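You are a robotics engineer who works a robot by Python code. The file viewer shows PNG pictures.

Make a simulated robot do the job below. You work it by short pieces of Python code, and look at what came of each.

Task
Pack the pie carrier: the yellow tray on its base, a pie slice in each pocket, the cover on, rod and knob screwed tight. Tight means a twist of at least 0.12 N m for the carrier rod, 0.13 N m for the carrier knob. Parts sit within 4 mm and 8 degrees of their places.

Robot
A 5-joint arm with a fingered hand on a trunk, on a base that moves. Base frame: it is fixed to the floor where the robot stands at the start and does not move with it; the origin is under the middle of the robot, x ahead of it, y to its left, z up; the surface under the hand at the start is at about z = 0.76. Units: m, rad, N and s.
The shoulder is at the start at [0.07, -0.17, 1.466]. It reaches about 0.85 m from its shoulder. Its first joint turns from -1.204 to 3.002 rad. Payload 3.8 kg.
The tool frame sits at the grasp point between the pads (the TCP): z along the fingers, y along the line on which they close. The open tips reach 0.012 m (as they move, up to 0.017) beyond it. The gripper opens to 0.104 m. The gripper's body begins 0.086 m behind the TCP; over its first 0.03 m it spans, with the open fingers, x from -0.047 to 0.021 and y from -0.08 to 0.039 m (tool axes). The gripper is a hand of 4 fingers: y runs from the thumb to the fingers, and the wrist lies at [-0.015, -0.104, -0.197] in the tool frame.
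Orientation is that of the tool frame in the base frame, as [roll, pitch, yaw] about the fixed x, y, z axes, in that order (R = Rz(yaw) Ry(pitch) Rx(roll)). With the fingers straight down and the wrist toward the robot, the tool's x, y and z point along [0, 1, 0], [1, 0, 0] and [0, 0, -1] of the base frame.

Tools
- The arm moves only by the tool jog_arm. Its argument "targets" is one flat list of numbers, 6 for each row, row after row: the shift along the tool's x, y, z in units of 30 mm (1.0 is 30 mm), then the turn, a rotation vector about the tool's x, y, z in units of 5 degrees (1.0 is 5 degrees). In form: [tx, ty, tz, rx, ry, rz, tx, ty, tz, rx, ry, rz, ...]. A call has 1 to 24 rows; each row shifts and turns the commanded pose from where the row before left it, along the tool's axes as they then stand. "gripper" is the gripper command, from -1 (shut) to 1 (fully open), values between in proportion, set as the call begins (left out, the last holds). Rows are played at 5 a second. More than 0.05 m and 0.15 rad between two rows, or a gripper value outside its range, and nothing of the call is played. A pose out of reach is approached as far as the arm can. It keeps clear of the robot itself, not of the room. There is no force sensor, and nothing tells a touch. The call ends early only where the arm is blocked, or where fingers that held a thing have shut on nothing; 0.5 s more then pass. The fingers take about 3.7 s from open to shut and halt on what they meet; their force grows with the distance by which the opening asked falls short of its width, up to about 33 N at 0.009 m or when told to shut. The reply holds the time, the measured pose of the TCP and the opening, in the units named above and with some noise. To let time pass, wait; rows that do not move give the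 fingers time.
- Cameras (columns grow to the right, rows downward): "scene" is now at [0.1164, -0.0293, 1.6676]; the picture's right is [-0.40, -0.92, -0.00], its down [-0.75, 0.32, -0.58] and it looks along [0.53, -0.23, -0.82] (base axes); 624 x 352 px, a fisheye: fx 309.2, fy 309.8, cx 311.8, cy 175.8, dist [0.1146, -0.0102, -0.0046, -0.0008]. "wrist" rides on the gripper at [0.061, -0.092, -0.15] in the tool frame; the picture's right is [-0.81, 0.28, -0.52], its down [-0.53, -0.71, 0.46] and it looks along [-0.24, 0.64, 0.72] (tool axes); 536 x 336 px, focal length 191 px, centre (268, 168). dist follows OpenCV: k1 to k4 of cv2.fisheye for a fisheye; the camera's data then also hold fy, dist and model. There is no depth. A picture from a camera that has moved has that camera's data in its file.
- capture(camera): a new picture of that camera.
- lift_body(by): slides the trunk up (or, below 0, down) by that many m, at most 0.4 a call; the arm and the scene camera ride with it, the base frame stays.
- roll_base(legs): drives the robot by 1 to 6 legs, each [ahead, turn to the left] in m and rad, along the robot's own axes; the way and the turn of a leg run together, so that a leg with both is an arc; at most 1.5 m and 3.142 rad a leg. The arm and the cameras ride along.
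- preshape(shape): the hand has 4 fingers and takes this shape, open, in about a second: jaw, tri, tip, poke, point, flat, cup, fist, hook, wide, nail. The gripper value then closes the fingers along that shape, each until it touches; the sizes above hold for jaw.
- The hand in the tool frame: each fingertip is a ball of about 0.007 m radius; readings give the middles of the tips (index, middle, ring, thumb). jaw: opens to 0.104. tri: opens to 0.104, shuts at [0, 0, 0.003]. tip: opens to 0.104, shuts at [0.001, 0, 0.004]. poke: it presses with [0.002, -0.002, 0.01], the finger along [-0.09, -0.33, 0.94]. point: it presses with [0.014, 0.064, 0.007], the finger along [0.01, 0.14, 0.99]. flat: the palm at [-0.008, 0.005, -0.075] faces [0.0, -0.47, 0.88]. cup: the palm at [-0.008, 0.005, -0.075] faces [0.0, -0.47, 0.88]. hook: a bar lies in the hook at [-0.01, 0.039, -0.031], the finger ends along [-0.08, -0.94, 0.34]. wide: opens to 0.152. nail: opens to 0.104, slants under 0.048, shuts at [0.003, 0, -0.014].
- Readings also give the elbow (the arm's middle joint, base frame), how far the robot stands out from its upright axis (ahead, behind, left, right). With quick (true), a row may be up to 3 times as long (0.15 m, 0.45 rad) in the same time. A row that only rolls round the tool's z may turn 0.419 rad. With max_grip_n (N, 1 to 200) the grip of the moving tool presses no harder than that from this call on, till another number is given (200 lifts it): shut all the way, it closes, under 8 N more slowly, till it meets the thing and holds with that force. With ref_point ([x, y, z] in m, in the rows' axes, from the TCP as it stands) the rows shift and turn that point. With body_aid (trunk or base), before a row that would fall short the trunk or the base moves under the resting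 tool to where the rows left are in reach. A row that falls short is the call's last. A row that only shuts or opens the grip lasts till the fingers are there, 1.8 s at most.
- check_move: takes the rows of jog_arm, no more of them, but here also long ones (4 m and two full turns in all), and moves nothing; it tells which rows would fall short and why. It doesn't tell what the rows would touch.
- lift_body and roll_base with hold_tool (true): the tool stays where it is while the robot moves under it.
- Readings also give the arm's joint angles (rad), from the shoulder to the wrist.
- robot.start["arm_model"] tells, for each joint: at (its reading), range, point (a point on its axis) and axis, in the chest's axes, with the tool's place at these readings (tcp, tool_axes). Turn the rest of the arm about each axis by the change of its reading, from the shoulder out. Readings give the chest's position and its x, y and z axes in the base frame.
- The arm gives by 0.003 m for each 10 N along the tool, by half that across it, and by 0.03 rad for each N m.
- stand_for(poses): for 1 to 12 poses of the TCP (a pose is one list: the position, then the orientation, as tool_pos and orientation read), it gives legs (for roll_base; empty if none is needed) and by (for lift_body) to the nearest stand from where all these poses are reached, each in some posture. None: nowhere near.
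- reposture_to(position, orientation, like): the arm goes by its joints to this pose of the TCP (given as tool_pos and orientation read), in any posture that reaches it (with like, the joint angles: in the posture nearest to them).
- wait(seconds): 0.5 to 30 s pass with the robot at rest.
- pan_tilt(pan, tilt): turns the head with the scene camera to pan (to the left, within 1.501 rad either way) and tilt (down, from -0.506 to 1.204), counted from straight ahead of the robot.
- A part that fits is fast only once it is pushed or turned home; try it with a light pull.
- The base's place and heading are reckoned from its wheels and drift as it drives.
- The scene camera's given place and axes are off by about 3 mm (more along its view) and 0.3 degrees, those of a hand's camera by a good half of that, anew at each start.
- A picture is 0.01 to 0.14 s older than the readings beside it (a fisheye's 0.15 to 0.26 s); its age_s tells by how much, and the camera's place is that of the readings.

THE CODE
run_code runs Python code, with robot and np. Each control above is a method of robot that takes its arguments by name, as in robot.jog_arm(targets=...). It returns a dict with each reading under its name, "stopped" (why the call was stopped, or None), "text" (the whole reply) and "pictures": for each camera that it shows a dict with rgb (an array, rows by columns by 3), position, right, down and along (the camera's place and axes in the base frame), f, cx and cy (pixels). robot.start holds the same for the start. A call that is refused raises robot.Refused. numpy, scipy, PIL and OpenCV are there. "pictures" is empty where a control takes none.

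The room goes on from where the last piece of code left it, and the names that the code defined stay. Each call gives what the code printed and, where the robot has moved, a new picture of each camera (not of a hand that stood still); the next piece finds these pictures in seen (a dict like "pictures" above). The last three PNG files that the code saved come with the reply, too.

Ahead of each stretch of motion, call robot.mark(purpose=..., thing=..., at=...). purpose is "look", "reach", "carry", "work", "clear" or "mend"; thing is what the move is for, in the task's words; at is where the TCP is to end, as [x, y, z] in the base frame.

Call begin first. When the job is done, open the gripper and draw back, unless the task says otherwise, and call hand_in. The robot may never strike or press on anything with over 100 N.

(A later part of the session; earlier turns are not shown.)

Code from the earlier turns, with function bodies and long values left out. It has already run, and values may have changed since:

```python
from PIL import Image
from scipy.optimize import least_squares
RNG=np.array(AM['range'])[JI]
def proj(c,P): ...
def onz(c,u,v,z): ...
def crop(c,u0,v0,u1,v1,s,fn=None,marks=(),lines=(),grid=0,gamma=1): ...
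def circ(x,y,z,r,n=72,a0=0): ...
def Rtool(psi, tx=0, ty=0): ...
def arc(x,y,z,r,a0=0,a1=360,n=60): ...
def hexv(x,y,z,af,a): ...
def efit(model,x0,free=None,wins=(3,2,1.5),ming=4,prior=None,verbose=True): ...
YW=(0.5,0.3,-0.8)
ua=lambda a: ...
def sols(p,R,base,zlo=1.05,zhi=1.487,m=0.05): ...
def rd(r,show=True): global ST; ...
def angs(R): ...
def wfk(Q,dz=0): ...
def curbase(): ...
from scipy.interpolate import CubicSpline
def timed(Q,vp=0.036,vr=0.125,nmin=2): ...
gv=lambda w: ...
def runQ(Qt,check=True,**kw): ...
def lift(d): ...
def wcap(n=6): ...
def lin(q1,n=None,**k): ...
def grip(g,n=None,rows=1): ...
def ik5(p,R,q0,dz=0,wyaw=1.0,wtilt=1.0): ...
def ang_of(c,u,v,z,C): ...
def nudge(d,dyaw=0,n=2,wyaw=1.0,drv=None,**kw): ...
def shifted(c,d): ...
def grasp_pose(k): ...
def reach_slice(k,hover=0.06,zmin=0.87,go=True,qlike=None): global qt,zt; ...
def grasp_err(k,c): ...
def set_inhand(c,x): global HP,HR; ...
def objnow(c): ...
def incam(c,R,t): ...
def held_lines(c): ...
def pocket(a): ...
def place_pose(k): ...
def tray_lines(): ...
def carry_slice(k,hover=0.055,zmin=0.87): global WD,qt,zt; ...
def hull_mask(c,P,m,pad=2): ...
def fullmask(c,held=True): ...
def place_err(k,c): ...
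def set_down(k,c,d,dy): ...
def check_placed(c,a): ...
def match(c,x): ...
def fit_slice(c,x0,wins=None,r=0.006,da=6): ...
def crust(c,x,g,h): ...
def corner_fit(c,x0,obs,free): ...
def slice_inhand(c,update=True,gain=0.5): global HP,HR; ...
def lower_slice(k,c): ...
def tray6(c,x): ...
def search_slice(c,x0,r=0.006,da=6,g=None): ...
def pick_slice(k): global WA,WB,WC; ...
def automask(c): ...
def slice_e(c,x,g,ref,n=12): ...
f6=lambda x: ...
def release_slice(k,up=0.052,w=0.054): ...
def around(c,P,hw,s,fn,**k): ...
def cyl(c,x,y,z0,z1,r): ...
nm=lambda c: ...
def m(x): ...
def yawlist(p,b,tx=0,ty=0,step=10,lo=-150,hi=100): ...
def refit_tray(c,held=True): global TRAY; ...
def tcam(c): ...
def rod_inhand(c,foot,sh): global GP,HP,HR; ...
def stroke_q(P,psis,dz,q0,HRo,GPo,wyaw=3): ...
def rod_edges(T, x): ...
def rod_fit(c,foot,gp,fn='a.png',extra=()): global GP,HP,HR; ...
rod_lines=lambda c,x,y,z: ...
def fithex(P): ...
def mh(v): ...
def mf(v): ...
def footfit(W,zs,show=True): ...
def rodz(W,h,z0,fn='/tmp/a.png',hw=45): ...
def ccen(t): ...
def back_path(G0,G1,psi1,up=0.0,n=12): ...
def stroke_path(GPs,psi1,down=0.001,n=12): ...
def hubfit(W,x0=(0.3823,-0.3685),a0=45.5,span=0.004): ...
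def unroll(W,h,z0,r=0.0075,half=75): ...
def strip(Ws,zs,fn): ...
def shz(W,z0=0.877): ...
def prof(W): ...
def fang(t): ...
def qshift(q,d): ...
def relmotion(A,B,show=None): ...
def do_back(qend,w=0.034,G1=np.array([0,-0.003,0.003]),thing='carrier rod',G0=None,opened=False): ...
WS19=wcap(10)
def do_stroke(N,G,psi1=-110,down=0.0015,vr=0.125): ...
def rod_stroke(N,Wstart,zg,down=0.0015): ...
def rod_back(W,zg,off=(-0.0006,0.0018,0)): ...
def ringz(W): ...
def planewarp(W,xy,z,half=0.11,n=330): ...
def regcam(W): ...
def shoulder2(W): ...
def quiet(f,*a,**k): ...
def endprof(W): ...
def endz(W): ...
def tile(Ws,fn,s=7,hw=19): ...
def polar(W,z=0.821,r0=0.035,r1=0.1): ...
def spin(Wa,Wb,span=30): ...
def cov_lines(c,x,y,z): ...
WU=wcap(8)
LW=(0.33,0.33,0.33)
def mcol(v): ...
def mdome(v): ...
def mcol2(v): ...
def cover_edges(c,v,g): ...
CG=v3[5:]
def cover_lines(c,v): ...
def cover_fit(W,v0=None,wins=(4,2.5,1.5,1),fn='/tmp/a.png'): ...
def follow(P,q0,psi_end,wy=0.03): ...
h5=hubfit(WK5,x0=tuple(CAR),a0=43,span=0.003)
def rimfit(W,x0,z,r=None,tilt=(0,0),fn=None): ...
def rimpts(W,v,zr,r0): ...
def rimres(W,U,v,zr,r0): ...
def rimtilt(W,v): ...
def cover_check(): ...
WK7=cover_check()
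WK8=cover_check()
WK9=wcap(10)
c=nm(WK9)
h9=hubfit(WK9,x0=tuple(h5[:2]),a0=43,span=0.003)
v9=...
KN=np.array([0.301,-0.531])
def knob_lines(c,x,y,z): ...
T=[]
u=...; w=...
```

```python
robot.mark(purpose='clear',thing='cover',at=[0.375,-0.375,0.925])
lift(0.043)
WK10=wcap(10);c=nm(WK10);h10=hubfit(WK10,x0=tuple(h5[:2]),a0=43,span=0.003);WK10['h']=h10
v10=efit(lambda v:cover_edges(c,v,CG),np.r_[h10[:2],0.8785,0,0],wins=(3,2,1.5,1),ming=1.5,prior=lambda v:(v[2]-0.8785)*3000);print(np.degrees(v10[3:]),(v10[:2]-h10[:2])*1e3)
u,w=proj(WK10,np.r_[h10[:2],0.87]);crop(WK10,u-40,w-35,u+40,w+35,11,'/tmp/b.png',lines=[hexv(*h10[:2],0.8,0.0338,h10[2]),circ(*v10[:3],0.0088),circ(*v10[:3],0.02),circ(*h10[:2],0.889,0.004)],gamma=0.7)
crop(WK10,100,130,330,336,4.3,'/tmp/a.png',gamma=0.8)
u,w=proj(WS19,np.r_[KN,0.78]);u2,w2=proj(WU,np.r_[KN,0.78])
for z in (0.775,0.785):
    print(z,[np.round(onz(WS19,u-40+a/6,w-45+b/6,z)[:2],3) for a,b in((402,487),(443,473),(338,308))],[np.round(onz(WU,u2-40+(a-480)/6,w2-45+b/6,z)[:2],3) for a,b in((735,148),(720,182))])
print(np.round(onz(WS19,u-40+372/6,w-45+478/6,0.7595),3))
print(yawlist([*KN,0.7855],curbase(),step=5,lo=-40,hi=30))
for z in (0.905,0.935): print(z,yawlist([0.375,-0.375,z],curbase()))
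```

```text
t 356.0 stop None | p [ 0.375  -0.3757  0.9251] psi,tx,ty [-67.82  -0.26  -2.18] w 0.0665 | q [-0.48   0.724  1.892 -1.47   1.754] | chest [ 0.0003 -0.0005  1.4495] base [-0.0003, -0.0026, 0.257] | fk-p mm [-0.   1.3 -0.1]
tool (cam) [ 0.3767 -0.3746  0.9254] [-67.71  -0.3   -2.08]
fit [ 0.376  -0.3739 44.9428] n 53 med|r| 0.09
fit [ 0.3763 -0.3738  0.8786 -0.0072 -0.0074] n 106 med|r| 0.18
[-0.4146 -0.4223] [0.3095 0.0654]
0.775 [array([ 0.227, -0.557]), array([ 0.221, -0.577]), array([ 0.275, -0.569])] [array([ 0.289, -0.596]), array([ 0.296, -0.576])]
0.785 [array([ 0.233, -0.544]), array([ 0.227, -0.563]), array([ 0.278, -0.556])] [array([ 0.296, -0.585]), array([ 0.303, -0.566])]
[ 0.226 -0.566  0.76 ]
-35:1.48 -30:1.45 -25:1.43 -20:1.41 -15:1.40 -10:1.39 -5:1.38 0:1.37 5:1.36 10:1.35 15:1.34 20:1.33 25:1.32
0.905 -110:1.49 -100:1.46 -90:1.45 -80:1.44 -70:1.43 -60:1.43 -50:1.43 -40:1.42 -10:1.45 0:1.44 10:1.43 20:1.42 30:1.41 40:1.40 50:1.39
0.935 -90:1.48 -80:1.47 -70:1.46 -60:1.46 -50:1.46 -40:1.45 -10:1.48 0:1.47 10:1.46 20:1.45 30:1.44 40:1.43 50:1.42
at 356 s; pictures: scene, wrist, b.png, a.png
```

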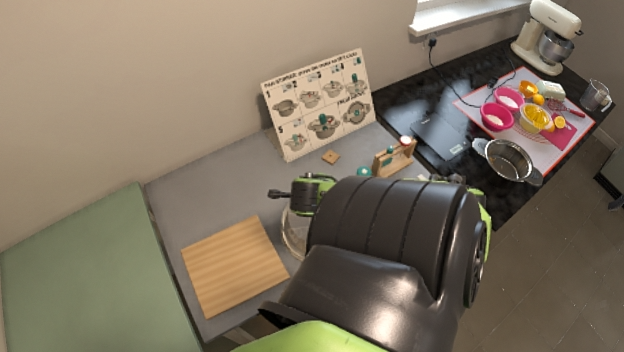

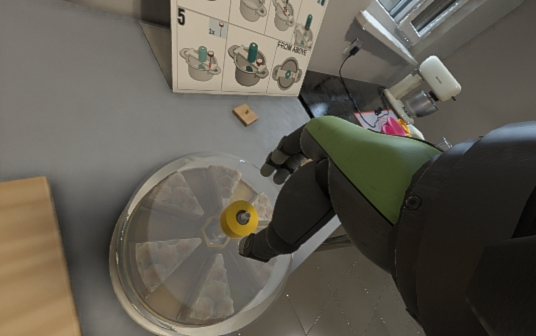

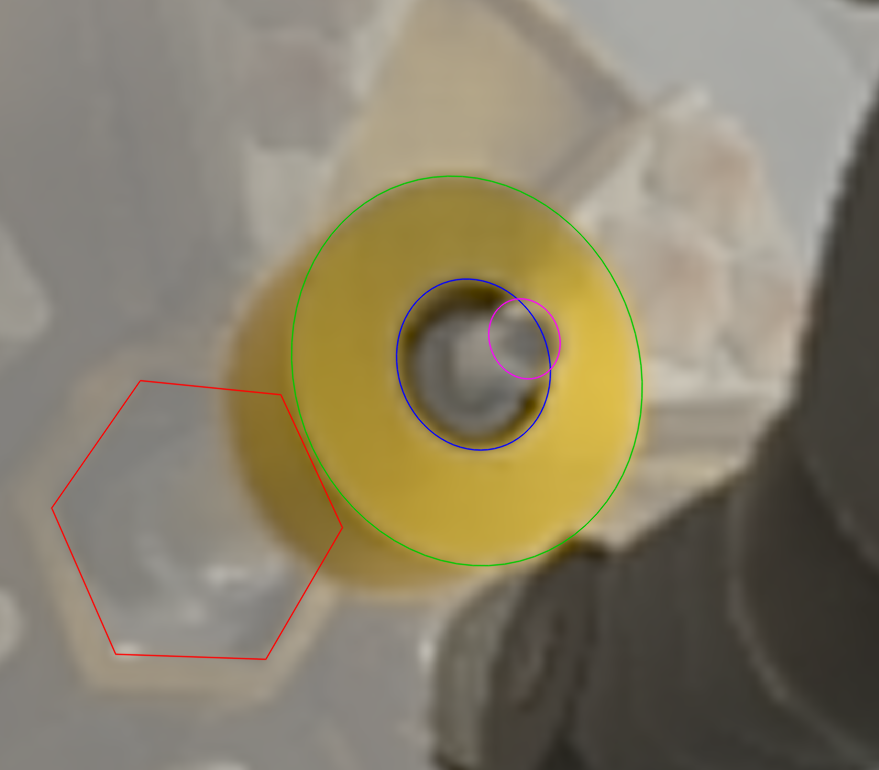

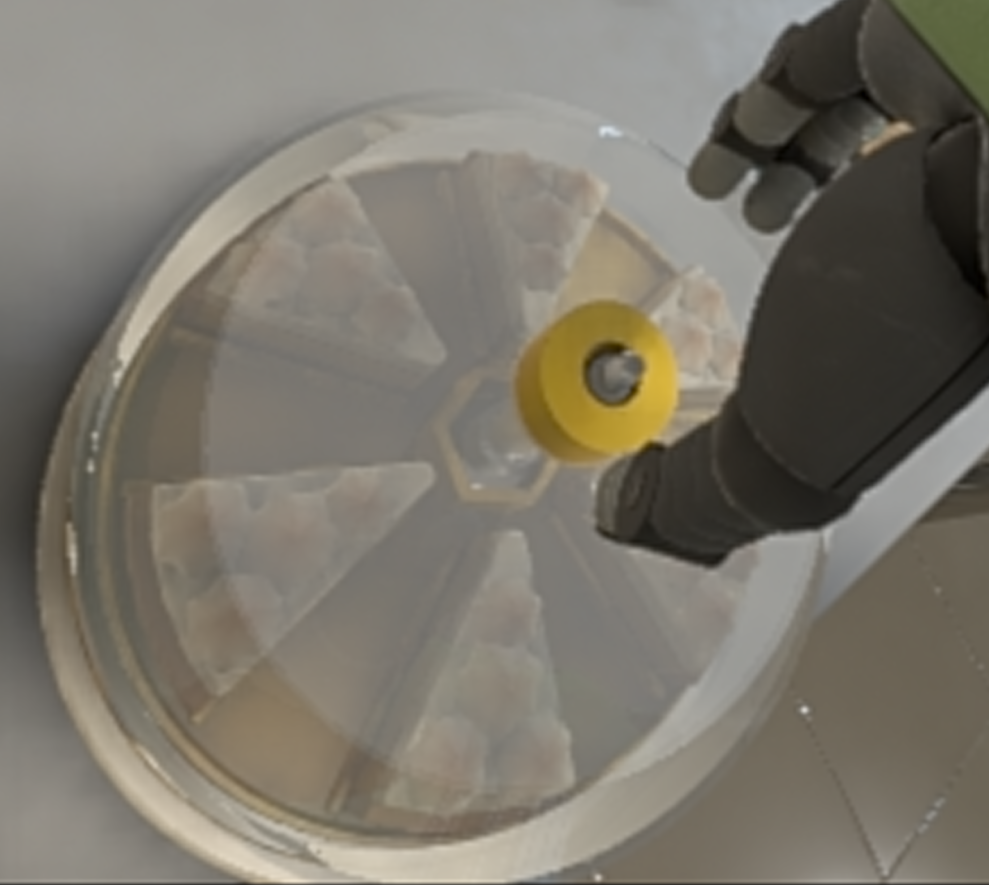

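```python
ZT=float(ST['cp'][2]);best=None
for a in np.arange(-20,0,0.1):
    for z,q in sols(np.r_[KN,0.7855+0.06],Rtool(a),curbase()):
        if best is None or abs(z-ZT)<best[0]: best=(abs(z-ZT),a,q)
print(best);psk=best[1]
tgt=np.r_[KN+0.0015*ua(psk),0.8455]
def follow(P,q0,qe,wt=3,ws=3):
    N=len(P);Qi=q0+(qe-q0)*np.linspace(0,1,N)[:,None]
    def res(x):
        Q=np.vstack([q0,x.reshape(-1,5),qe]);p,R,_=wfk(Q)
        return np.concatenate([(np.diff(Q,2,0)*ws).ravel(),(np.diff(Q,1,0)*1.0).ravel(),((p-P)*60).ravel(),(R[:,:2,2]*wt).ravel(),(np.maximum(0,RNG[:,0]+.05-Q)*30).ravel(),(np.maximum(0,Q-RNG[:,1]+.05)*30).ravel()])
    o=least_squares(res,Qi[1:-1].ravel(),max_nfev=80);return np.vstack([q0,o.x.reshape(-1,5),qe])
def spl(pts,n=21):
    pts=np.array(pts);s=np.r_[0,np.cumsum(np.linalg.norm(np.diff(pts,axis=0),axis=1))];return CubicSpline(s/s[-1],pts)(np.linspace(0,1,n))
qe=ik5(tgt,Rtool(psk),best[2],wyaw=0.1)
p0=wfk(ST['q'])[0][0]
Q=follow(spl([p0,[0.345,-0.44,0.922],[0.314,-0.505,0.892],tgt]),ST['q'],qe,wt=1);Qt=timed(Q);p,R,ps=wfk(Qt)
HB=np.array([[0,-0.048,0.01],[0.009,0.048,0.011],[-0.009,0.048,0.011],[0.015,-0.06,-0.04],[0.024,0.06,-0.04]])
for pp,RR in zip(p,R):
    X=HB@RR.T+pp;r=np.linalg.norm(X[:,:2]-[0.375,-0.375],axis=1);cl=np.maximum.reduce([X[:,2]-0.86,r-0.115,((r-0.09)*0.76+(X[:,2]-0.86)*0.65)]).min()
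    print(np.round(pp,3),np.round(angs(RR),1),'clear %.3f'%cl);assert cl>0.015
robot.mark(purpose='reach',thing='carrier knob',at=[float(tgt[0]),float(tgt[1]),0.7855])
runQ(Qt)
WN1=wcap(8)
u,v=proj(WN1,np.r_[KN,0.78]);crop(WN1,u-45,v-40,u+45,v+40,10,'/tmp/a.png',lines=knob_lines(WN1,*KN,0.7595))
crop(WN1,0,60,240,300,4,'/tmp/b.png',lines=[circ(0.375,-0.375,0.770,0.115),circ(0.375,-0.375,0.770,0.124),circ(0.375,-0.375,0.7595,0.124)])
```

```text
(np.float64(1.576847747930543e-05), np.float64(-11.399999999999878), array([-0.7582,  0.9043,  1.1047,  0.1227,  1.2476]))
[ 0.371 -0.384  0.926] [-65.4  -0.9  -1.1] clear 0.055
[ 0.361 -0.405  0.926] [-60.   -1.8   0.2] clear 0.054
[ 0.348 -0.434  0.923] [-53.   -1.5  -0.1] clear 0.052
[ 0.335 -0.461  0.917] [-46.3   0.4  -1.5] clear 0.047
[ 0.325 -0.482  0.908] [-39.8   2.8  -2.5] clear 0.046
[ 0.317 -0.499  0.897] [-33.    4.8  -2.5] clear 0.054
[ 0.311 -0.512  0.884] [-25.9   5.4  -1.4] clear 0.052
[ 0.306 -0.523  0.869] [-19.    4.   -0.2] clear 0.047
[ 0.303 -0.529  0.854] [-14.1   1.5   0.2] clear 0.044
[ 0.302 -0.531  0.846] [-11.8  -0.   -0. ] clear 0.044
t 358.4 stop None | p [ 0.3035 -0.5297  0.8463] psi,tx,ty [-11.73  -0.09   0.34] w 0.0665 | q [-0.756  0.906  1.107  0.12   1.255] | chest [-0.     -0.0001  1.4496] base [-0.0003, -0.0026, 0.257] | fk-p mm [-0.5 -0.4 -0. ]
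{"joints allow a turn about the tool's z of": [0.0, 0.0]}
q err [-0.0001  0.0006  0.0004  0.005   0.0012]
tool (cam) [ 0.3034 -0.5297  0.8455] [-11.66  -0.3    0.3 ]
at 358 s; pictures: scene, wrist, a.png, b.png
```

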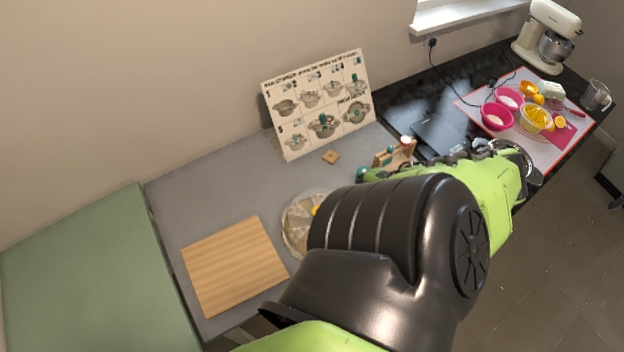

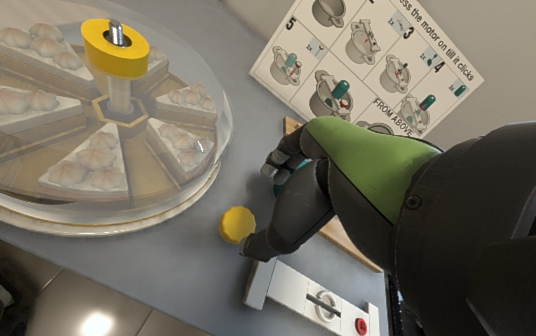

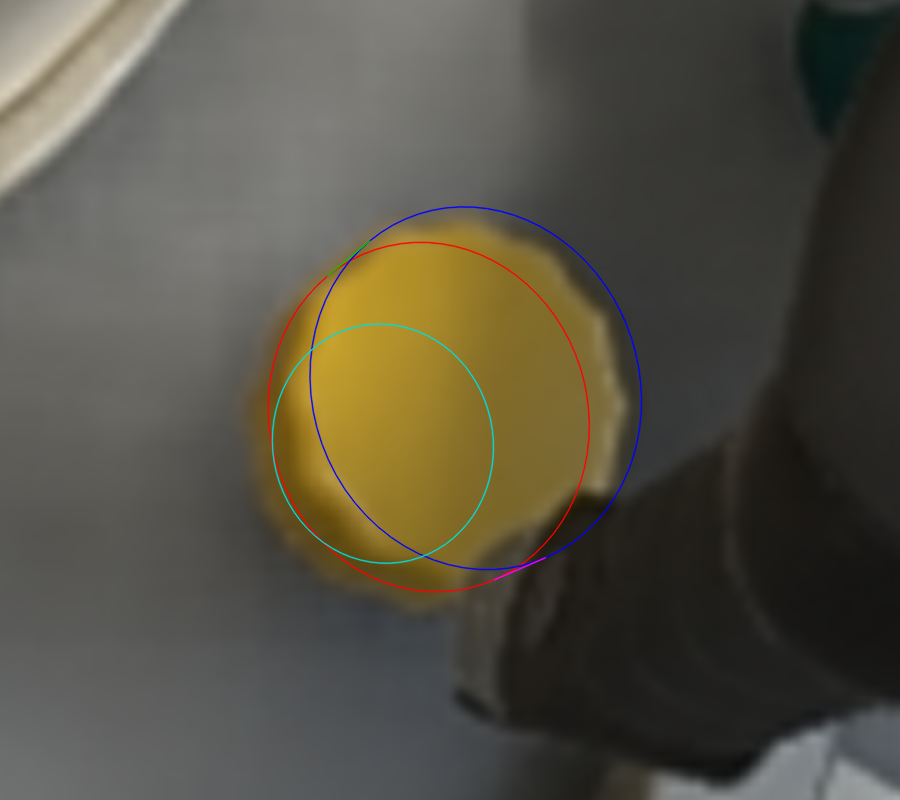

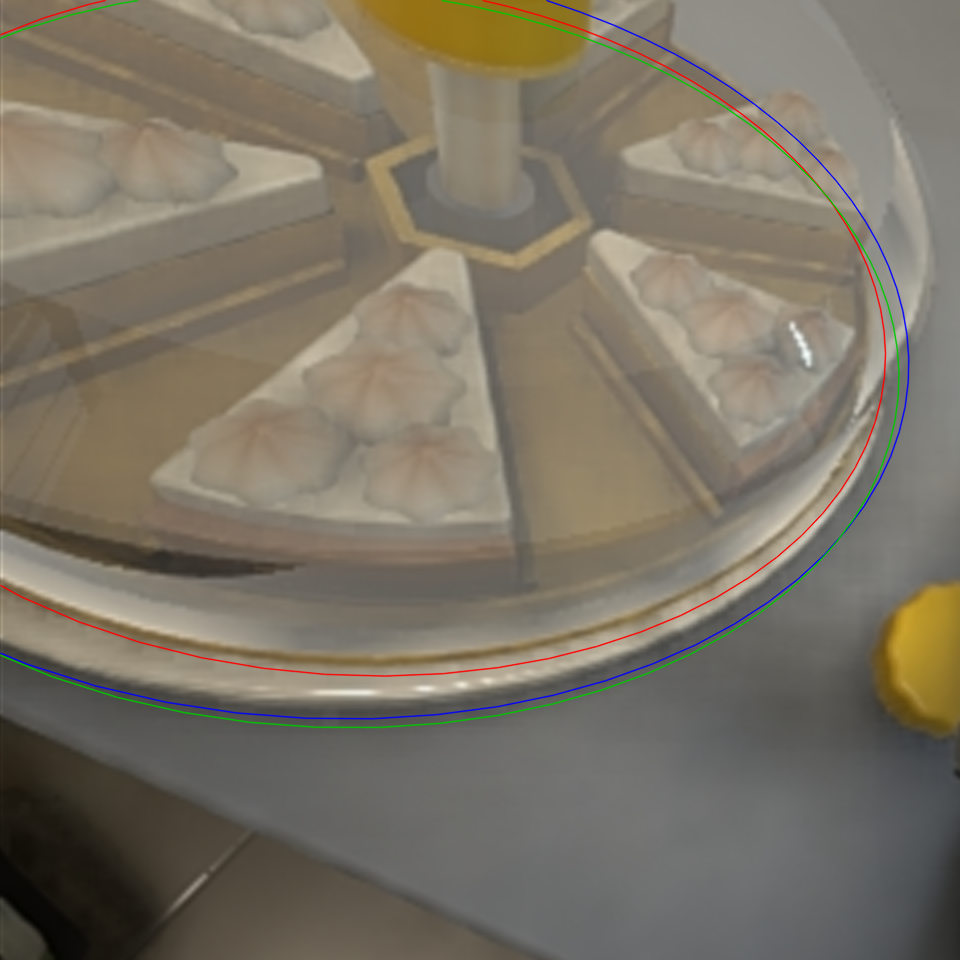

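```python
c=nm(WN1);c2=nm(WS19)
def anof(c,xy): d=c['position'][:2]-xy[:2];return np.degrees(np.arctan2(d[1],d[0]))
an=anof(c,KN);an2=anof(c2,KN)
def mk(v):
    return [(c,arc(v[0],v[1],v[2],v[3],an+135,an+265,30),YW),(c,arc(v[0],v[1],v[2]-v[4],v[3],an-75,an+45,30),YW)]
xk=efit(mk,[KN[0]-0.001,KN[1]+0.002,0.789,0.0205,0.013],[0,1,3],wins=(3,2,1.5,1))
xk2=efit(lambda v:mk(v)+[(c2,arc(v[0],v[1],v[2],v[3],an2+100,an2+260,30),YW)],xk,[0,1,2,3,4],wins=(2,1.5,1))
print('knob in tool',WN1['tR'].T@(np.r_[xk[:2],0.782+0.06]-WN1['tp']),WN1['tR'].T@(np.r_[xk2[:2],0.782+0.06]-WN1['tp']))
crop(WN1,70,5,165,95,10,'/tmp/a.png',gamma=0.8)
crop(WN1,0,130,240,260,4.5,'/tmp/b.png',gamma=1.0)
for nme in ('W4','W5','W6','W7','W8','W9','W10','W11'):
    W=globals()[nme];print(nme,np.round(W['position'],3),np.round(proj(W,np.array([0.3825,-0.367,0.77]))))
```

```text
fit [ 0.2986 -0.5293  0.789   0.0207  0.013 ] n 55 med|r| 0.19
fit [ 0.2994 -0.5296  0.7909  0.0193  0.021 ] n 85 med|r| 0.12
knob in tool [-0.0007 -0.0047  0.0034] [-0.0007 -0.0039  0.0034]
W4 [ 0.708 -0.023  0.995] [494. 424.]
W5 [ 0.734 -0.024  0.954] [579. 480.]
W6 [ 0.734 -0.025  0.934] [612. 494.]
W7 [ 0.735 -0.024  0.964] [565. 475.]
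W8 [ 0.735 -0.026  1.186] [388. 403.]
W9 [ 0.282 -0.361  1.001] [243. 228.]
W10 [ 0.28  -0.356  0.967] [248. 220.]
W11 [ 0.281 -0.354  0.958] [253. 218.]
at 358 s; pictures: a.png, b.png
```

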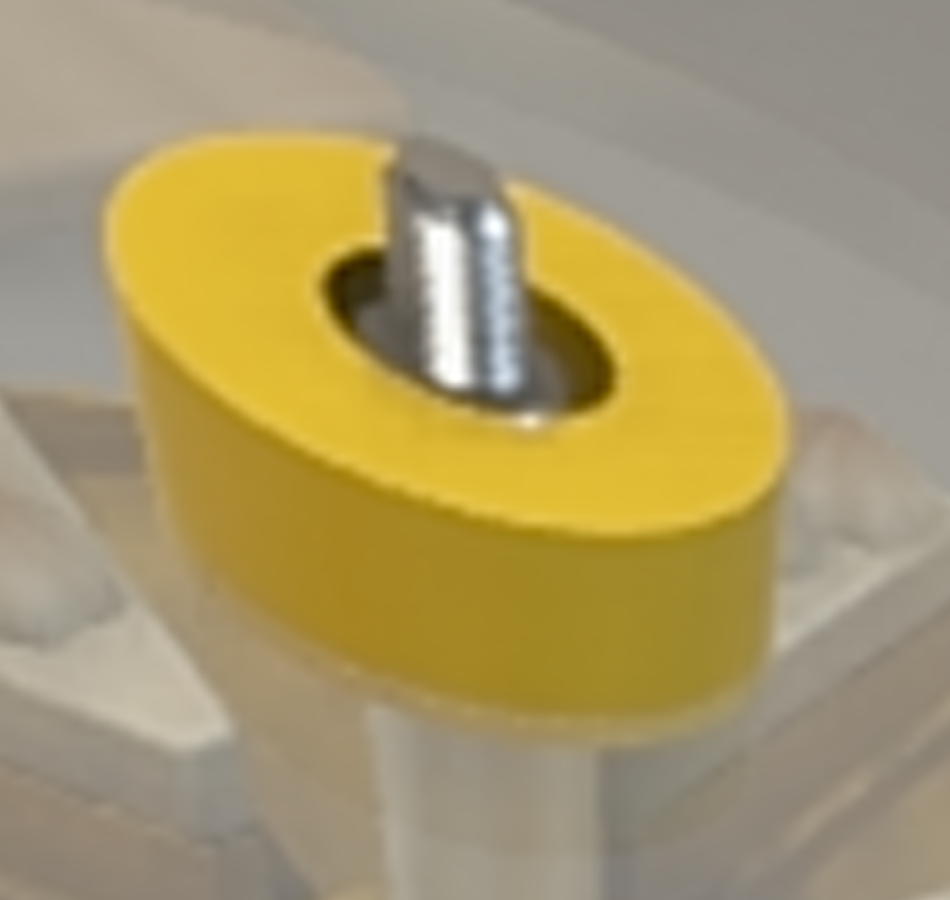

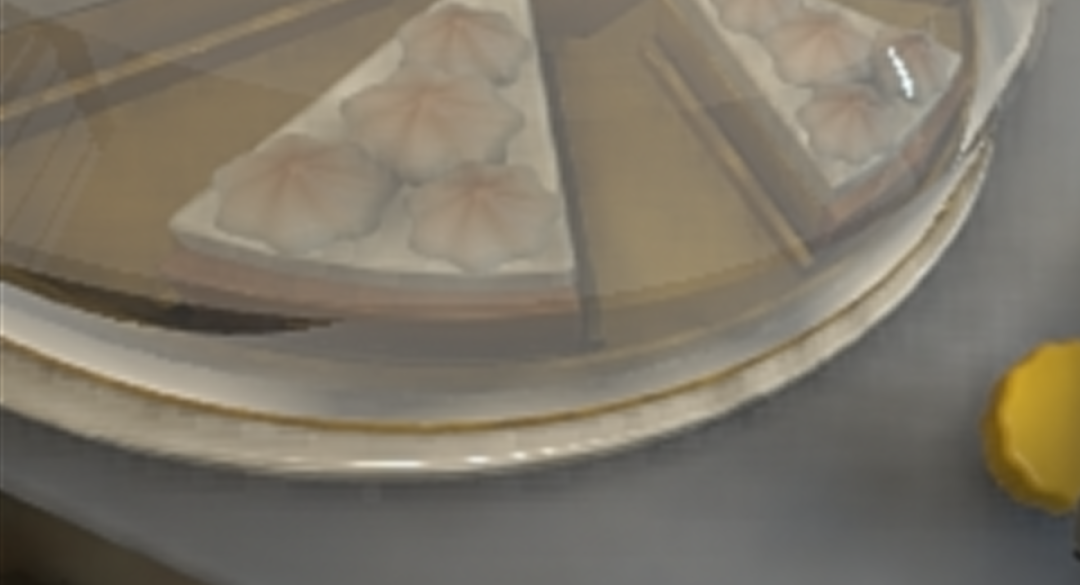

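```python
KN=(xk[:2]+xk2[:2])/2
g=WN1['tR'].T@(np.r_[KN,0.842]-WN1['tp']);d=WN1['tR']@np.r_[g[:2]-[0.0003,-0.0012],0];d[2]=-0.004;print(d)
robot.mark(purpose='reach',thing='carrier knob',at=[float(WN1['tp'][0]+d[0]),float(WN1['tp'][1]+d[1]),0.7865])
p,R,_=wfk(ST['q']);q=ik5(p[0]+d,Rtool(angs(R[0])[0]),ST['q'],wyaw=0.1);print(angs(wfk(q)[1][0]));runQ(lin(q,2))
zc=(ST['p'][2]+wfk(ST['q'])[0][0,2])/2
lift(0.7865-zc)
WN2=wcap(8);c=nm(WN2);an=anof(c,KN);c1=nm(WN1);an1=anof(c1,KN)
def mk2(v):
    return [(c,arc(v[0],v[1],v[2],v[3],an+185,an+265,24),YW),(c,arc(v[0],v[1],v[2]-v[4],v[3],an-75,an+45,30),YW)]
xk3=efit(mk2,[*KN,0.7895,0.0205,0.013],[0,1,3],wins=(3,2,1.5,1));print('knob in tool',WN2['tR'].T@(np.r_[xk3[:2],0.783]-WN2['tp']))
u,v=proj(WN2,np.r_[KN,0.78]);crop(WN2,u-45,v-45,u+45,v+40,10,'/tmp/a.png',lines=knob_lines(WN2,*xk3[:2],0.7595),gamma=0.7)
```

```text
[-0.0033 -0.0003 -0.004 ]
[-12.3327  -0.0232  -0.0095]
t 359.3 stop None | p [ 0.2996 -0.5295  0.8426] psi,tx,ty [-12.19   0.03   0.06] w 0.0665 | q [-0.752  0.895  1.105  0.11   1.248] | chest [-0.0001 -0.0002  1.4496] base [-0.0003, -0.0026, 0.257] | fk-p mm [0.  0.1 0.1]
{"joints allow a turn about the tool's z of": [0.0, 0.0]}
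q err [-0.0038  0.0018  0.0073 -0.0042  0.0005]
t 360.5 stop None | p [ 0.2995 -0.5306  0.7867] psi,tx,ty [-12.19  -0.09  -0.06] w 0.0665 | q [-0.747  0.89   1.096  0.113  1.244] | chest [-0.     -0.0002  1.3945] base [-0.0003, -0.0026, 0.257] | fk-p mm [-0.8  0.  -0.5]
tool (cam) [ 0.2994 -0.5298  0.7871] [-12.34  -0.11  -0.02]
fit [ 0.2979 -0.5295  0.7895  0.0216  0.013 ] n 48 med|r| 0.20
knob in tool [-0.     -0.0016  0.0041]
at 361 s; pictures: scene, wrist, a.png
```

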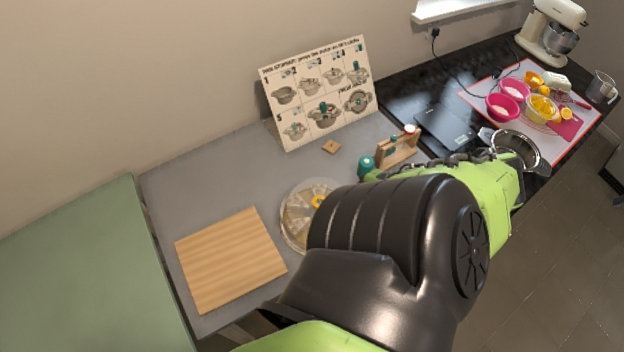

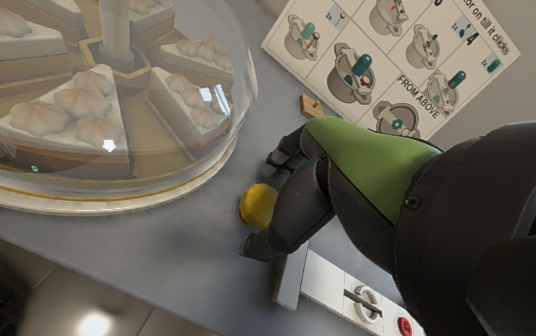

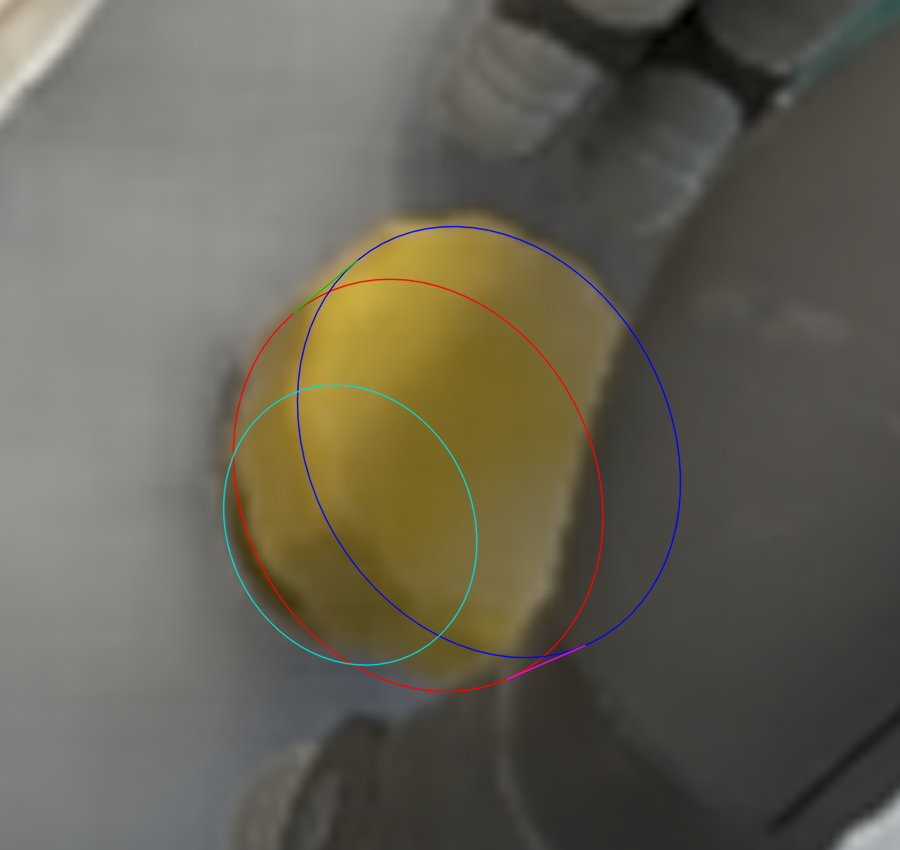

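```python
def sil_edges(c,x,y,zt,zb,r,spans):
    an=anof(c,np.array([x,y]));E=[]
    for kind,a0,a1 in spans:
        if kind=='t': E.append((c,arc(x,y,zt,r,an+a0,an+a1,int((a1-a0)/4)),YW))
        if kind=='b': E.append((c,arc(x,y,zb,r,an+a0,an+a1,int((a1-a0)/4)),YW))
    return E
cA,cB,cC=nm(WN1),nm(WN2),nm(WS19)
def mk3(v):
    x,y,zt,zb,r,dx,dy=v
    return sil_edges(cA,x,y,zt,zb,r,[('t',125,275),('b',-75,55)])+sil_edges(cB,x,y,zt,zb,r,[('t',190,275),('b',-75,-45),('b',15,50)])+sil_edges(cC,x+dx,y+dy,zt,zb,r,[('t',95,265)])
x4=efit(mk3,[*KN,0.791,0.776,0.020,0,0],wins=(3,2,1.5,1),prior=lambda v:v[5:]*1000)
T=[]
for W,s,hw in ((WN1,9,25),(WN2,7.5,30),(WS19,11.25,20)):
    xy=x4[:2]+(x4[5:] if W is WS19 else 0)
    u,v=proj(W,np.r_[xy,0.782]);T.append(np.vstack([crop(W,u-hw,v-hw,u+hw+.02,v+hw+.02,s,lines=L,gamma=0.7)[:450,:450] for L in ([],cyl(W,*xy,x4[3],x4[2],x4[4])+[circ(*xy,0.7595,0.015)])]))
Image.fromarray(np.hstack(T)).save('/tmp/a.png')
print('knob top in tool',WN2['tR'].T@(x4[:3]-WN2['tp']))
```

```text
fit [ 0.2988 -0.5288  0.7907  0.7746  0.02    0.0012 -0.0003] n 141 med|r| 0.14
knob top in tool [ 0.0008 -0.0008 -0.0036]
at 361 s; pictures: a.png
```

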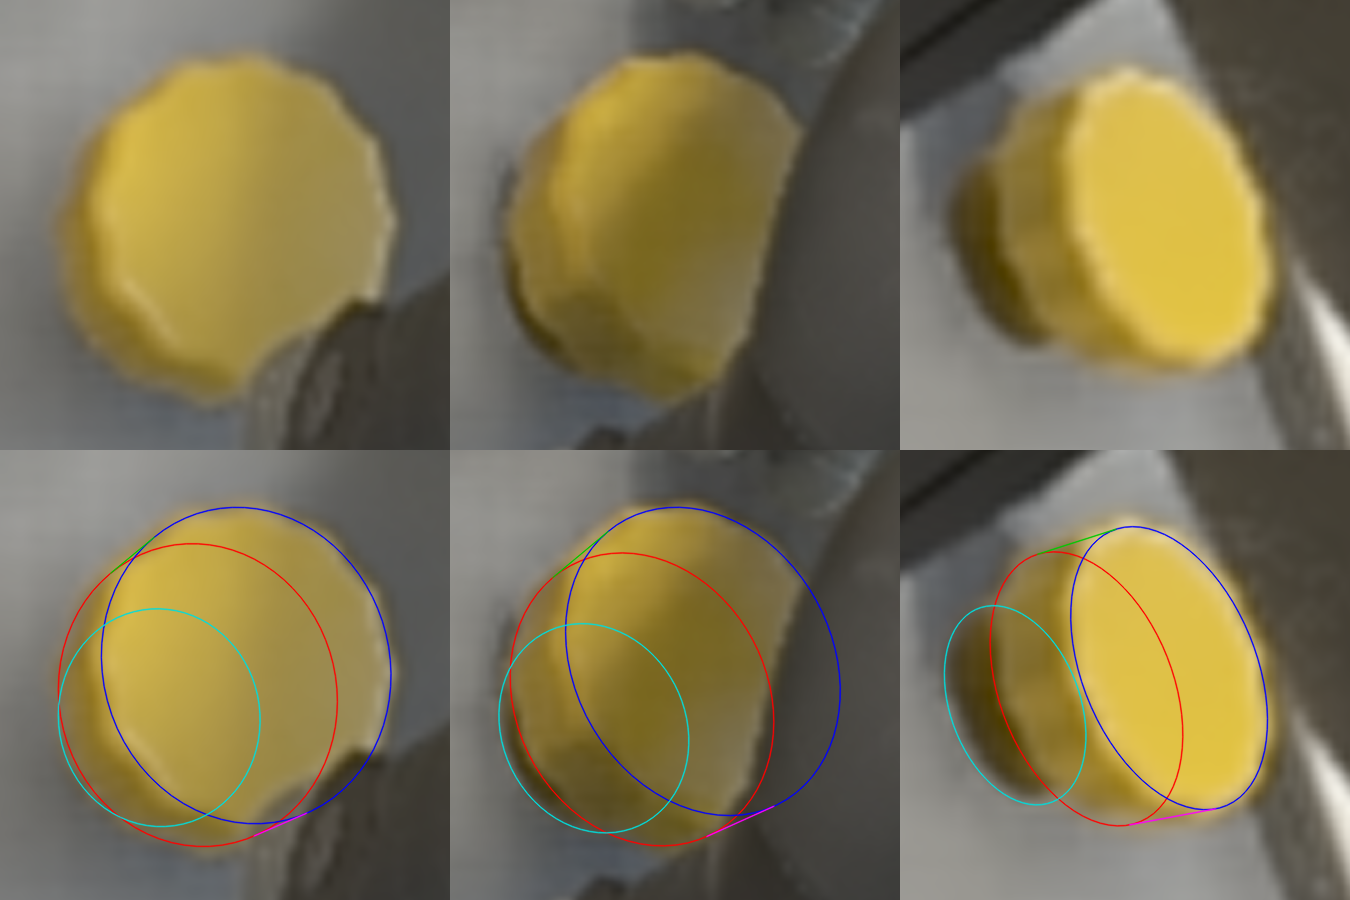

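```python
robot.mark(purpose='reach',thing='carrier knob',at=[0.2995,-0.53,0.787])
grip(-1,10)
WN3=wcap(10);print(ccen(WN3['tips']))
def knob_lines(c,x,y,z): return cyl(c,x,y,z+0.0151,z+0.0312,0.020)+[circ(x,y,z,0.0138)]
T=[]
for W in (WN2,WN3):
    u,v=proj(WN2,np.r_[x4[:2],0.782]);T.append(np.vstack([crop(W,u-32,v-32,u+32.02,v+32.02,7.5,lines=L,gamma=0.65)[:480,:480] for L in ([],knob_lines(W,*x4[:2],0.7595))]))
Image.fromarray(np.hstack(T)).save('/tmp/a.png');relmotion(WN2,WN3)
```

```text
t 362.6 stop None | p [ 0.2994 -0.5307  0.7864] psi,tx,ty [-12.19  -0.09  -0.06] w 0.0336 | q [-0.745  0.89   1.096  0.113  1.243] | chest [ 0.0001 -0.0003  1.3944] base [-0.0003, -0.0026, 0.257] | fk-p mm [ 0.5  0.3 -0.2]
{"joints allow a turn about the tool's z of": [0.0, 0.0]}
tips [[0.0087, 0.022, 0.0039], [-0.0084, 0.0226, 0.0039], [-0.0246, -0.0078, -0.0598], [0.0005, -0.0292, 0.0023]]
tool (cam) [ 0.2993 -0.53    0.7868] [-12.35  -0.09  -0.03]
(array([-0.0007, -0.0027]), np.float64(0.02648197046985598))
n 400 rot deg [-0.036 -0.011 -0.038] tcp shift mm [-0.08 -0.   -0.22] med 0.061
at 363 s; pictures: scene, wrist, a.png
```

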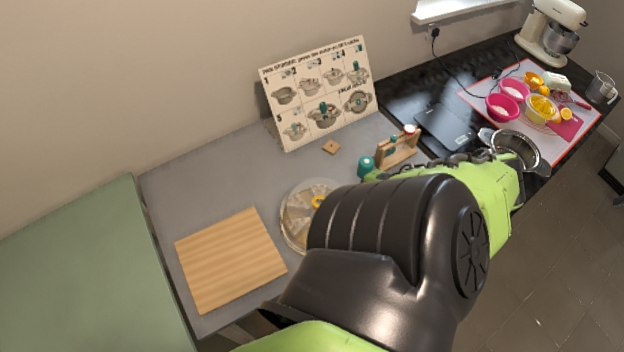

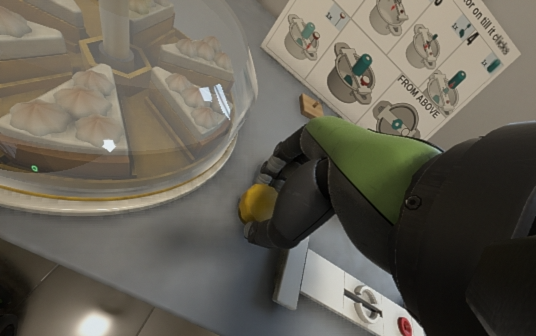

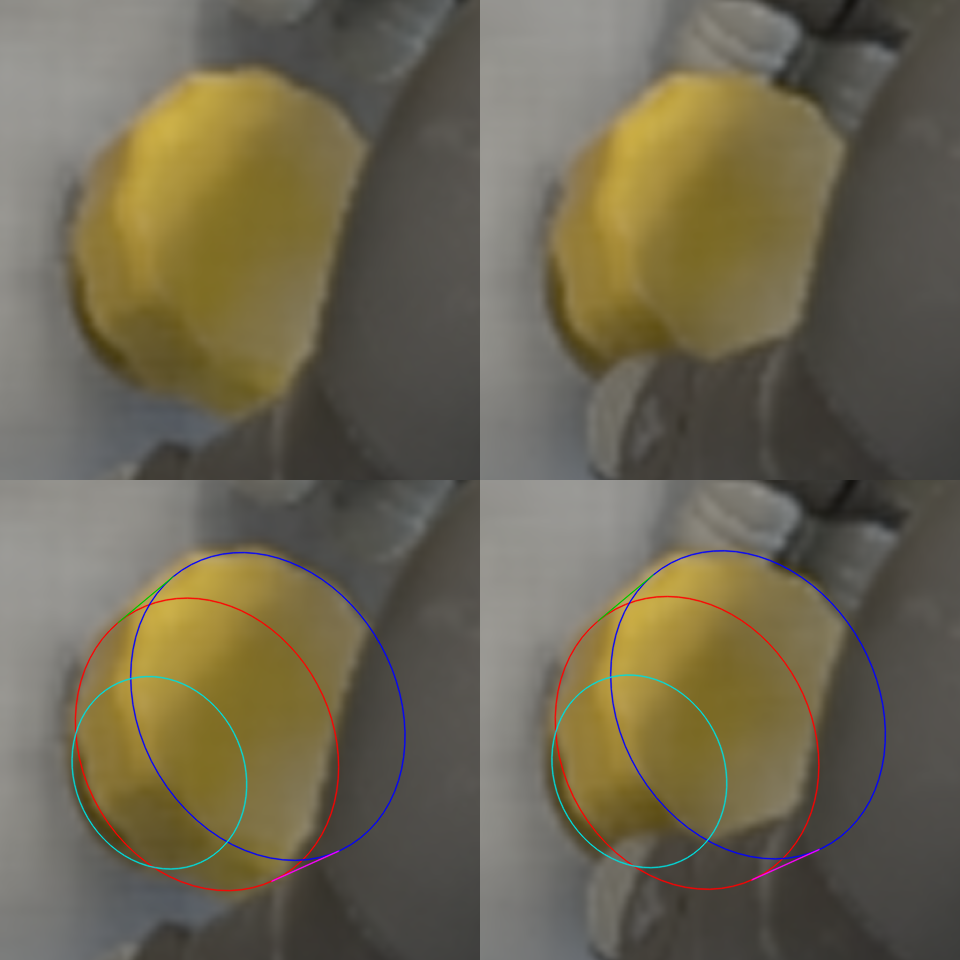

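```python
KHP=WN3['tR'].T@(np.r_[x4[:2],0.7595]-WN3['tp'])+[0,-0.0005,0];print('knob foot in tool',KHP)
robot.mark(purpose='carry',thing='carrier knob',at=[0.376,-0.374,0.911])
lift(1.455-ST['cp'][2])
WN4=wcap(10);print(WN4['tips'])
T=[]
for W in (WN3,WN4):
    u,v=proj(WN2,np.r_[x4[:2],0.782]);f=W['tp']+W['tR']@KHP;T.append(np.vstack([crop(W,u-32,v-32,u+32.02,v+32.02,7.5,lines=L,gamma=0.65)[:480,:480] for L in ([],knob_lines(W,*f))]))
Image.fromarray(np.hstack(T)).save('/tmp/a.png')
# stud against collar, from two views
def colfit(W,x0,z=0.8785,spans=((-180,180),),wins=(4,2,1,1)):
    c=nm(W);an=anof(c,np.array(x0))
    return efit(lambda v:[(c,arc(v[0],v[1],v[2],0.0199,an+a,an+b,int((b-a)/4)),LW) for a,b in spans],[*x0,z],[0,1],wins=wins)
a1=colfit(WN1,(0.375,-0.375),wins=(6,4,2,1));a1=efit(lambda v:[(nm(WN1),arc(v[0],v[1],v[2],0.0199),YW),(nm(WN1),arc(v[0],v[1],v[2],0.0086),LW)],a1,wins=(3,2,1))
a2=colfit(WK10,v10[:2],spans=((-60,40),(150,280)))
s1=np.array([70+44.6,5+17.3]);u,w=proj(WK10,np.r_[h10[:2],0.87]);s2=np.array([u-40+523/11,w-35+345/11])
o=least_squares(lambda s:np.r_[proj(WN1,a1+s)-s1,proj(WK10,a2+s)-s2],[0,0,0.01]);SOFF=o.x;print('stud top from collar centre mm',SOFF*1e3,o.fun)
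crop(WN1,70,5,165,95,10,'/tmp/b.png',lines=[circ(*a1,0.0199),circ(*a1,0.0086),circ(*(a1+SOFF),0.0032)]+cyl(WN1,*(a1+SOFF)[:2],a1[2]-0.002,a1[2]+SOFF[2]-0.001,0.004))
```

```text
knob foot in tool [ 0.001  -0.0013  0.0273]
t 363.9 stop None | p [ 0.2998 -0.5305  0.8466] psi,tx,ty [-12.19  -0.09   0.06] w 0.0336 | q [-0.747  0.89   1.1    0.112  1.244] | chest [ 0.0011 -0.      1.4544] base [-0.0003, -0.0026, 0.257] | fk-p mm [ 0.9  1.8 -0.5]
tool (cam) [ 0.3002 -0.5301  0.8464] [-12.29  -0.05  -0.04]
[[ 0.0087  0.022   0.0039]
 [-0.0084  0.0226  0.0039]
 [-0.0254 -0.0032 -0.0654]
 [-0.0001 -0.0272  0.0029]]
fit [ 0.3748 -0.3718  0.8785] n 82 med|r| 0.32
fit [ 0.3738 -0.3723  0.8794] n 108 med|r| 0.09
fit [ 0.3766 -0.3738  0.8785] n 50 med|r| 0.11
stud top from collar centre mm [-0.7462  0.8736 11.4364] [-0.1086  0.0499  0.0374 -0.1908]
at 364 s; pictures: scene, wrist, a.png, b.png
```

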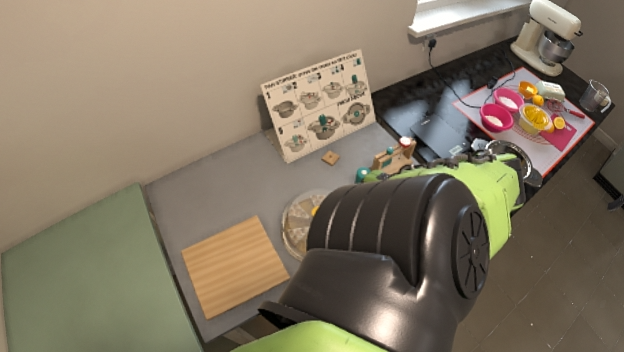

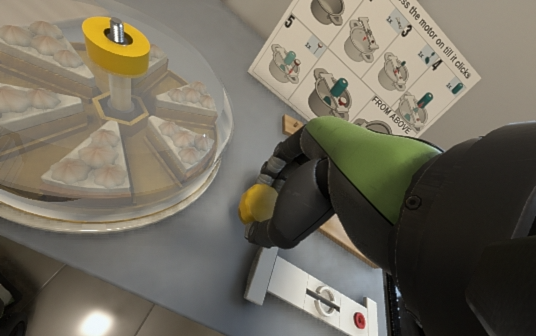

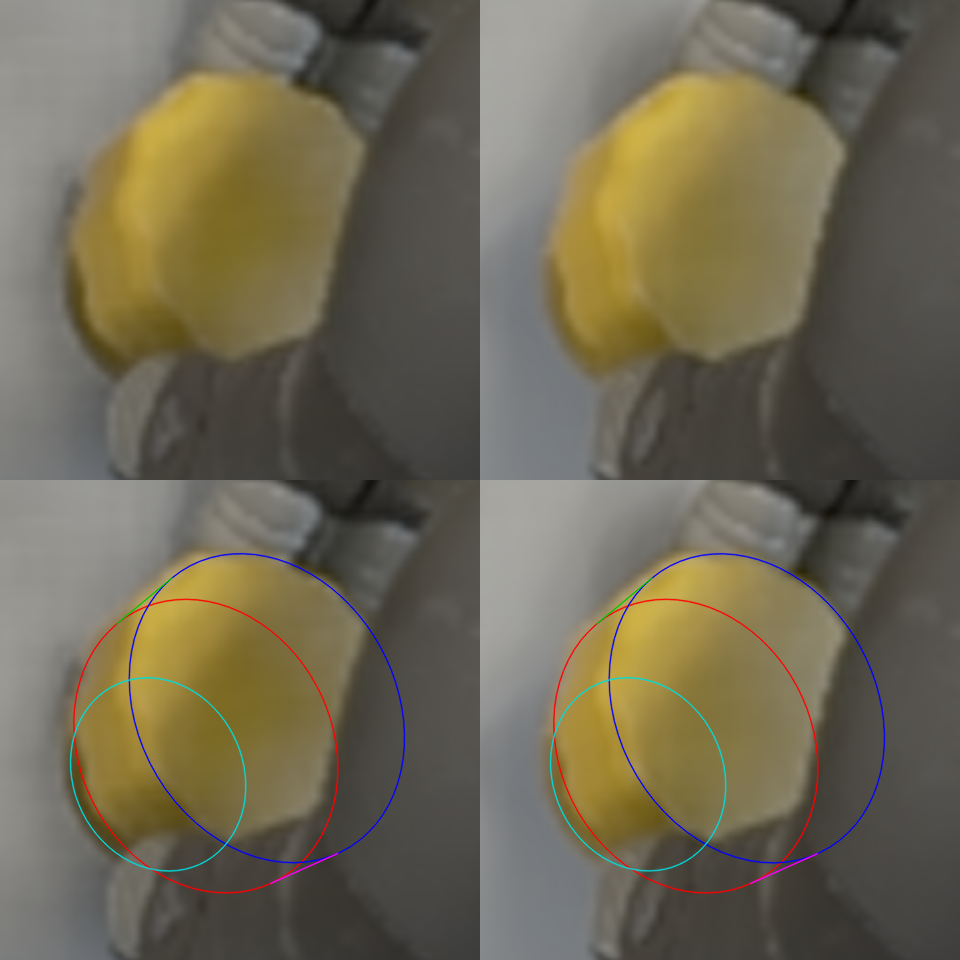

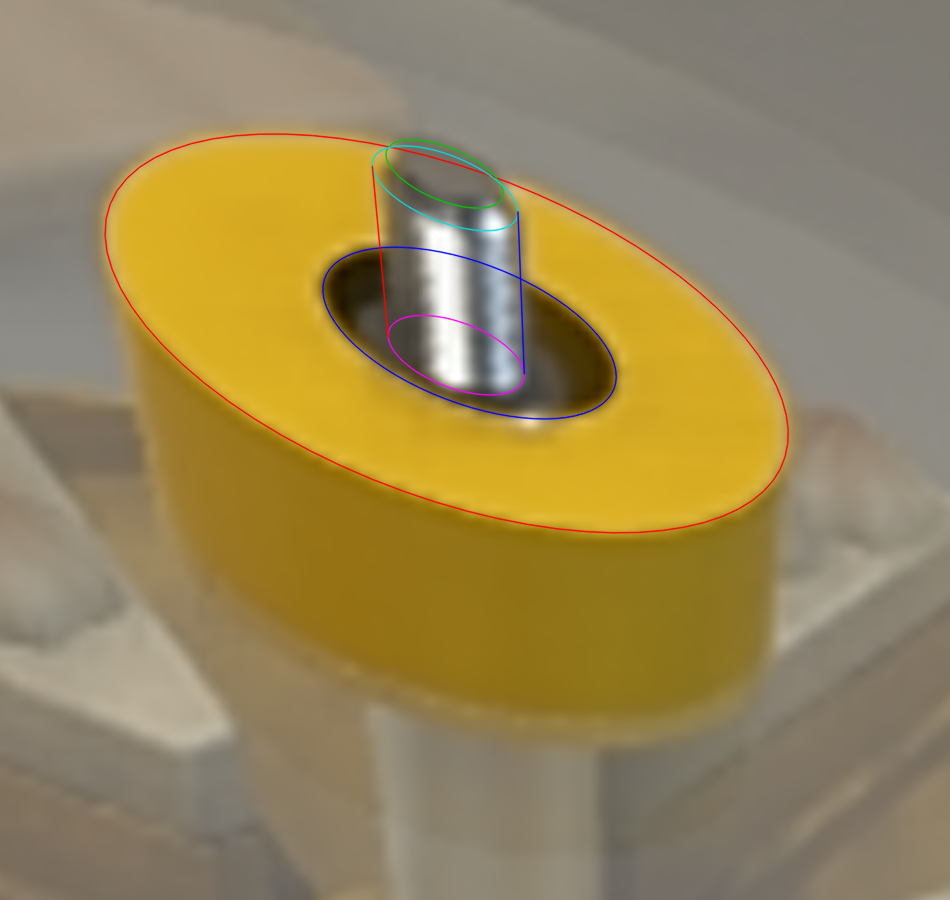

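```python
SOFF=np.array([-0.0005,0.0004,0.011]);ZT=float(ST['cp'][2]);best=None
for a in np.arange(0,25,0.2):
    t=np.array([0.3752,-0.3725,0.900])-Rtool(a)@KHP
    for z,q in sols(t,Rtool(a),curbase()):
        if best is None or abs(z-ZT)<best[0]: best=(abs(z-ZT),a,q,t)
print(best);tgt=best[3];qe=ik5(tgt,Rtool(best[1]),best[2],wyaw=0.1)
p0=wfk(ST['q'])[0][0]
Q=follow(spl([p0,[0.312,-0.508,0.895],[0.338,-0.455,0.932],[0.363,-0.400,0.940],tgt]),ST['q'],qe,wt=1);Qt=timed(Q,vp=0.03);p,R,ps=wfk(Qt)
for pp,RR in zip(p,R):
    X=circ(*KHP,0.014,8)@RR.T+pp;r=np.linalg.norm(X[:,:2]-[0.375,-0.374],axis=1);cl=np.maximum.reduce([X[:,2]-0.86,r-0.115,((r-0.09)*0.76+(X[:,2]-0.86)*0.65)]).min()
    print(np.round(pp,3),np.round(angs(RR),1),'clear %.3f low %.3f'%(cl,X[:,2].min()));assert cl>0.02
robot.mark(purpose='carry',thing='carrier knob',at=[float(tgt[0]),float(tgt[1]),0.911])
runQ(Qt)
WN5=wcap(10);print(WN5['tips'])
f=WN5['tp']+WN5['tR']@KHP;print(f)
u,v=proj(WN5,np.r_[f[:2],0.88]);crop(WN5,u-45,v-50,u+50,v+40,10,'/tmp/a.png',lines=knob_lines(WN5,*f)+cyl(WN5,0.3757,-0.3729,0.8603,0.8785,0.0199),gamma=0.7)
crop(WN5,u-45,v-50,u+50,v+40,10,'/tmp/b.png',gamma=0.7)
```

```text
(np.float64(1.3755465199327688e-05), np.float64(4.4), array([-0.8799,  1.1161,  1.7596, -0.3087,  1.2572]), array([ 0.3766, -0.3734,  0.9273]))
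[ 0.301 -0.528  0.852] [-9.6  0.  -0. ] clear 0.041 low 0.825
[ 0.303 -0.525  0.864] [-4.2  0.1 -0.1] clear 0.039 low 0.837
[ 0.306 -0.519  0.878] [ 2.5  0.3 -0.1] clear 0.037 low 0.851
[ 0.311 -0.511  0.892] [ 9.2  0.5 -0. ] clear 0.039 low 0.864
[ 0.316 -0.5    0.904] [15.9  0.7  0.1] clear 0.037 low 0.877
[ 0.324 -0.485  0.916] [22.6  0.9  0.4] clear 0.033 low 0.889
[ 0.334 -0.464  0.928] [29.2  1.3  0.8] clear 0.040 low 0.900
[ 0.345 -0.44   0.937] [33.3  2.3  1.3] clear 0.049 low 0.909
[ 0.356 -0.415  0.941] [32.2  3.7  1. ] clear 0.053 low 0.913
[ 0.364 -0.398  0.939] [25.7  3.4  0.1] clear 0.051 low 0.911
[ 0.369 -0.388  0.936] [19.1  2.3 -0.4] clear 0.048 low 0.908
[ 0.373 -0.381  0.932] [12.5  1.2 -0.4] clear 0.045 low 0.905
[ 0.375 -0.376  0.929] [ 7.2  0.3 -0.2] clear 0.042 low 0.902
[ 0.377 -0.373  0.927] [4.5 0.  0. ] clear 0.040 low 0.900
t 367.5 stop None | p [ 0.3752 -0.3751  0.9271] psi,tx,ty [4.31 0.03 0.23] w 0.0334 | q [-0.88   1.115  1.758 -0.304  1.258] | chest [0.0011 0.0001 1.4544] base [-0.0003, -0.0026, 0.257] | fk-p mm [ 1.1  2.1 -0.2]
{"joints allow a turn about the tool's z of": [1.571, 0.0]}
q err [ 0.0006 -0.0023 -0.0015  0.0033  0.001 ]
tool (cam) [ 0.3748 -0.3742  0.9271] [ 4.44 -0.12  0.2 ]
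[[ 0.0087  0.022   0.0039]
 [-0.0082  0.022   0.0041]
 [-0.0254 -0.0032 -0.0654]
 [ 0.0013 -0.0272  0.0032]]
[ 0.3735 -0.3732  0.8998]
at 368 s; pictures: scene, wrist, a.png, b.png
```

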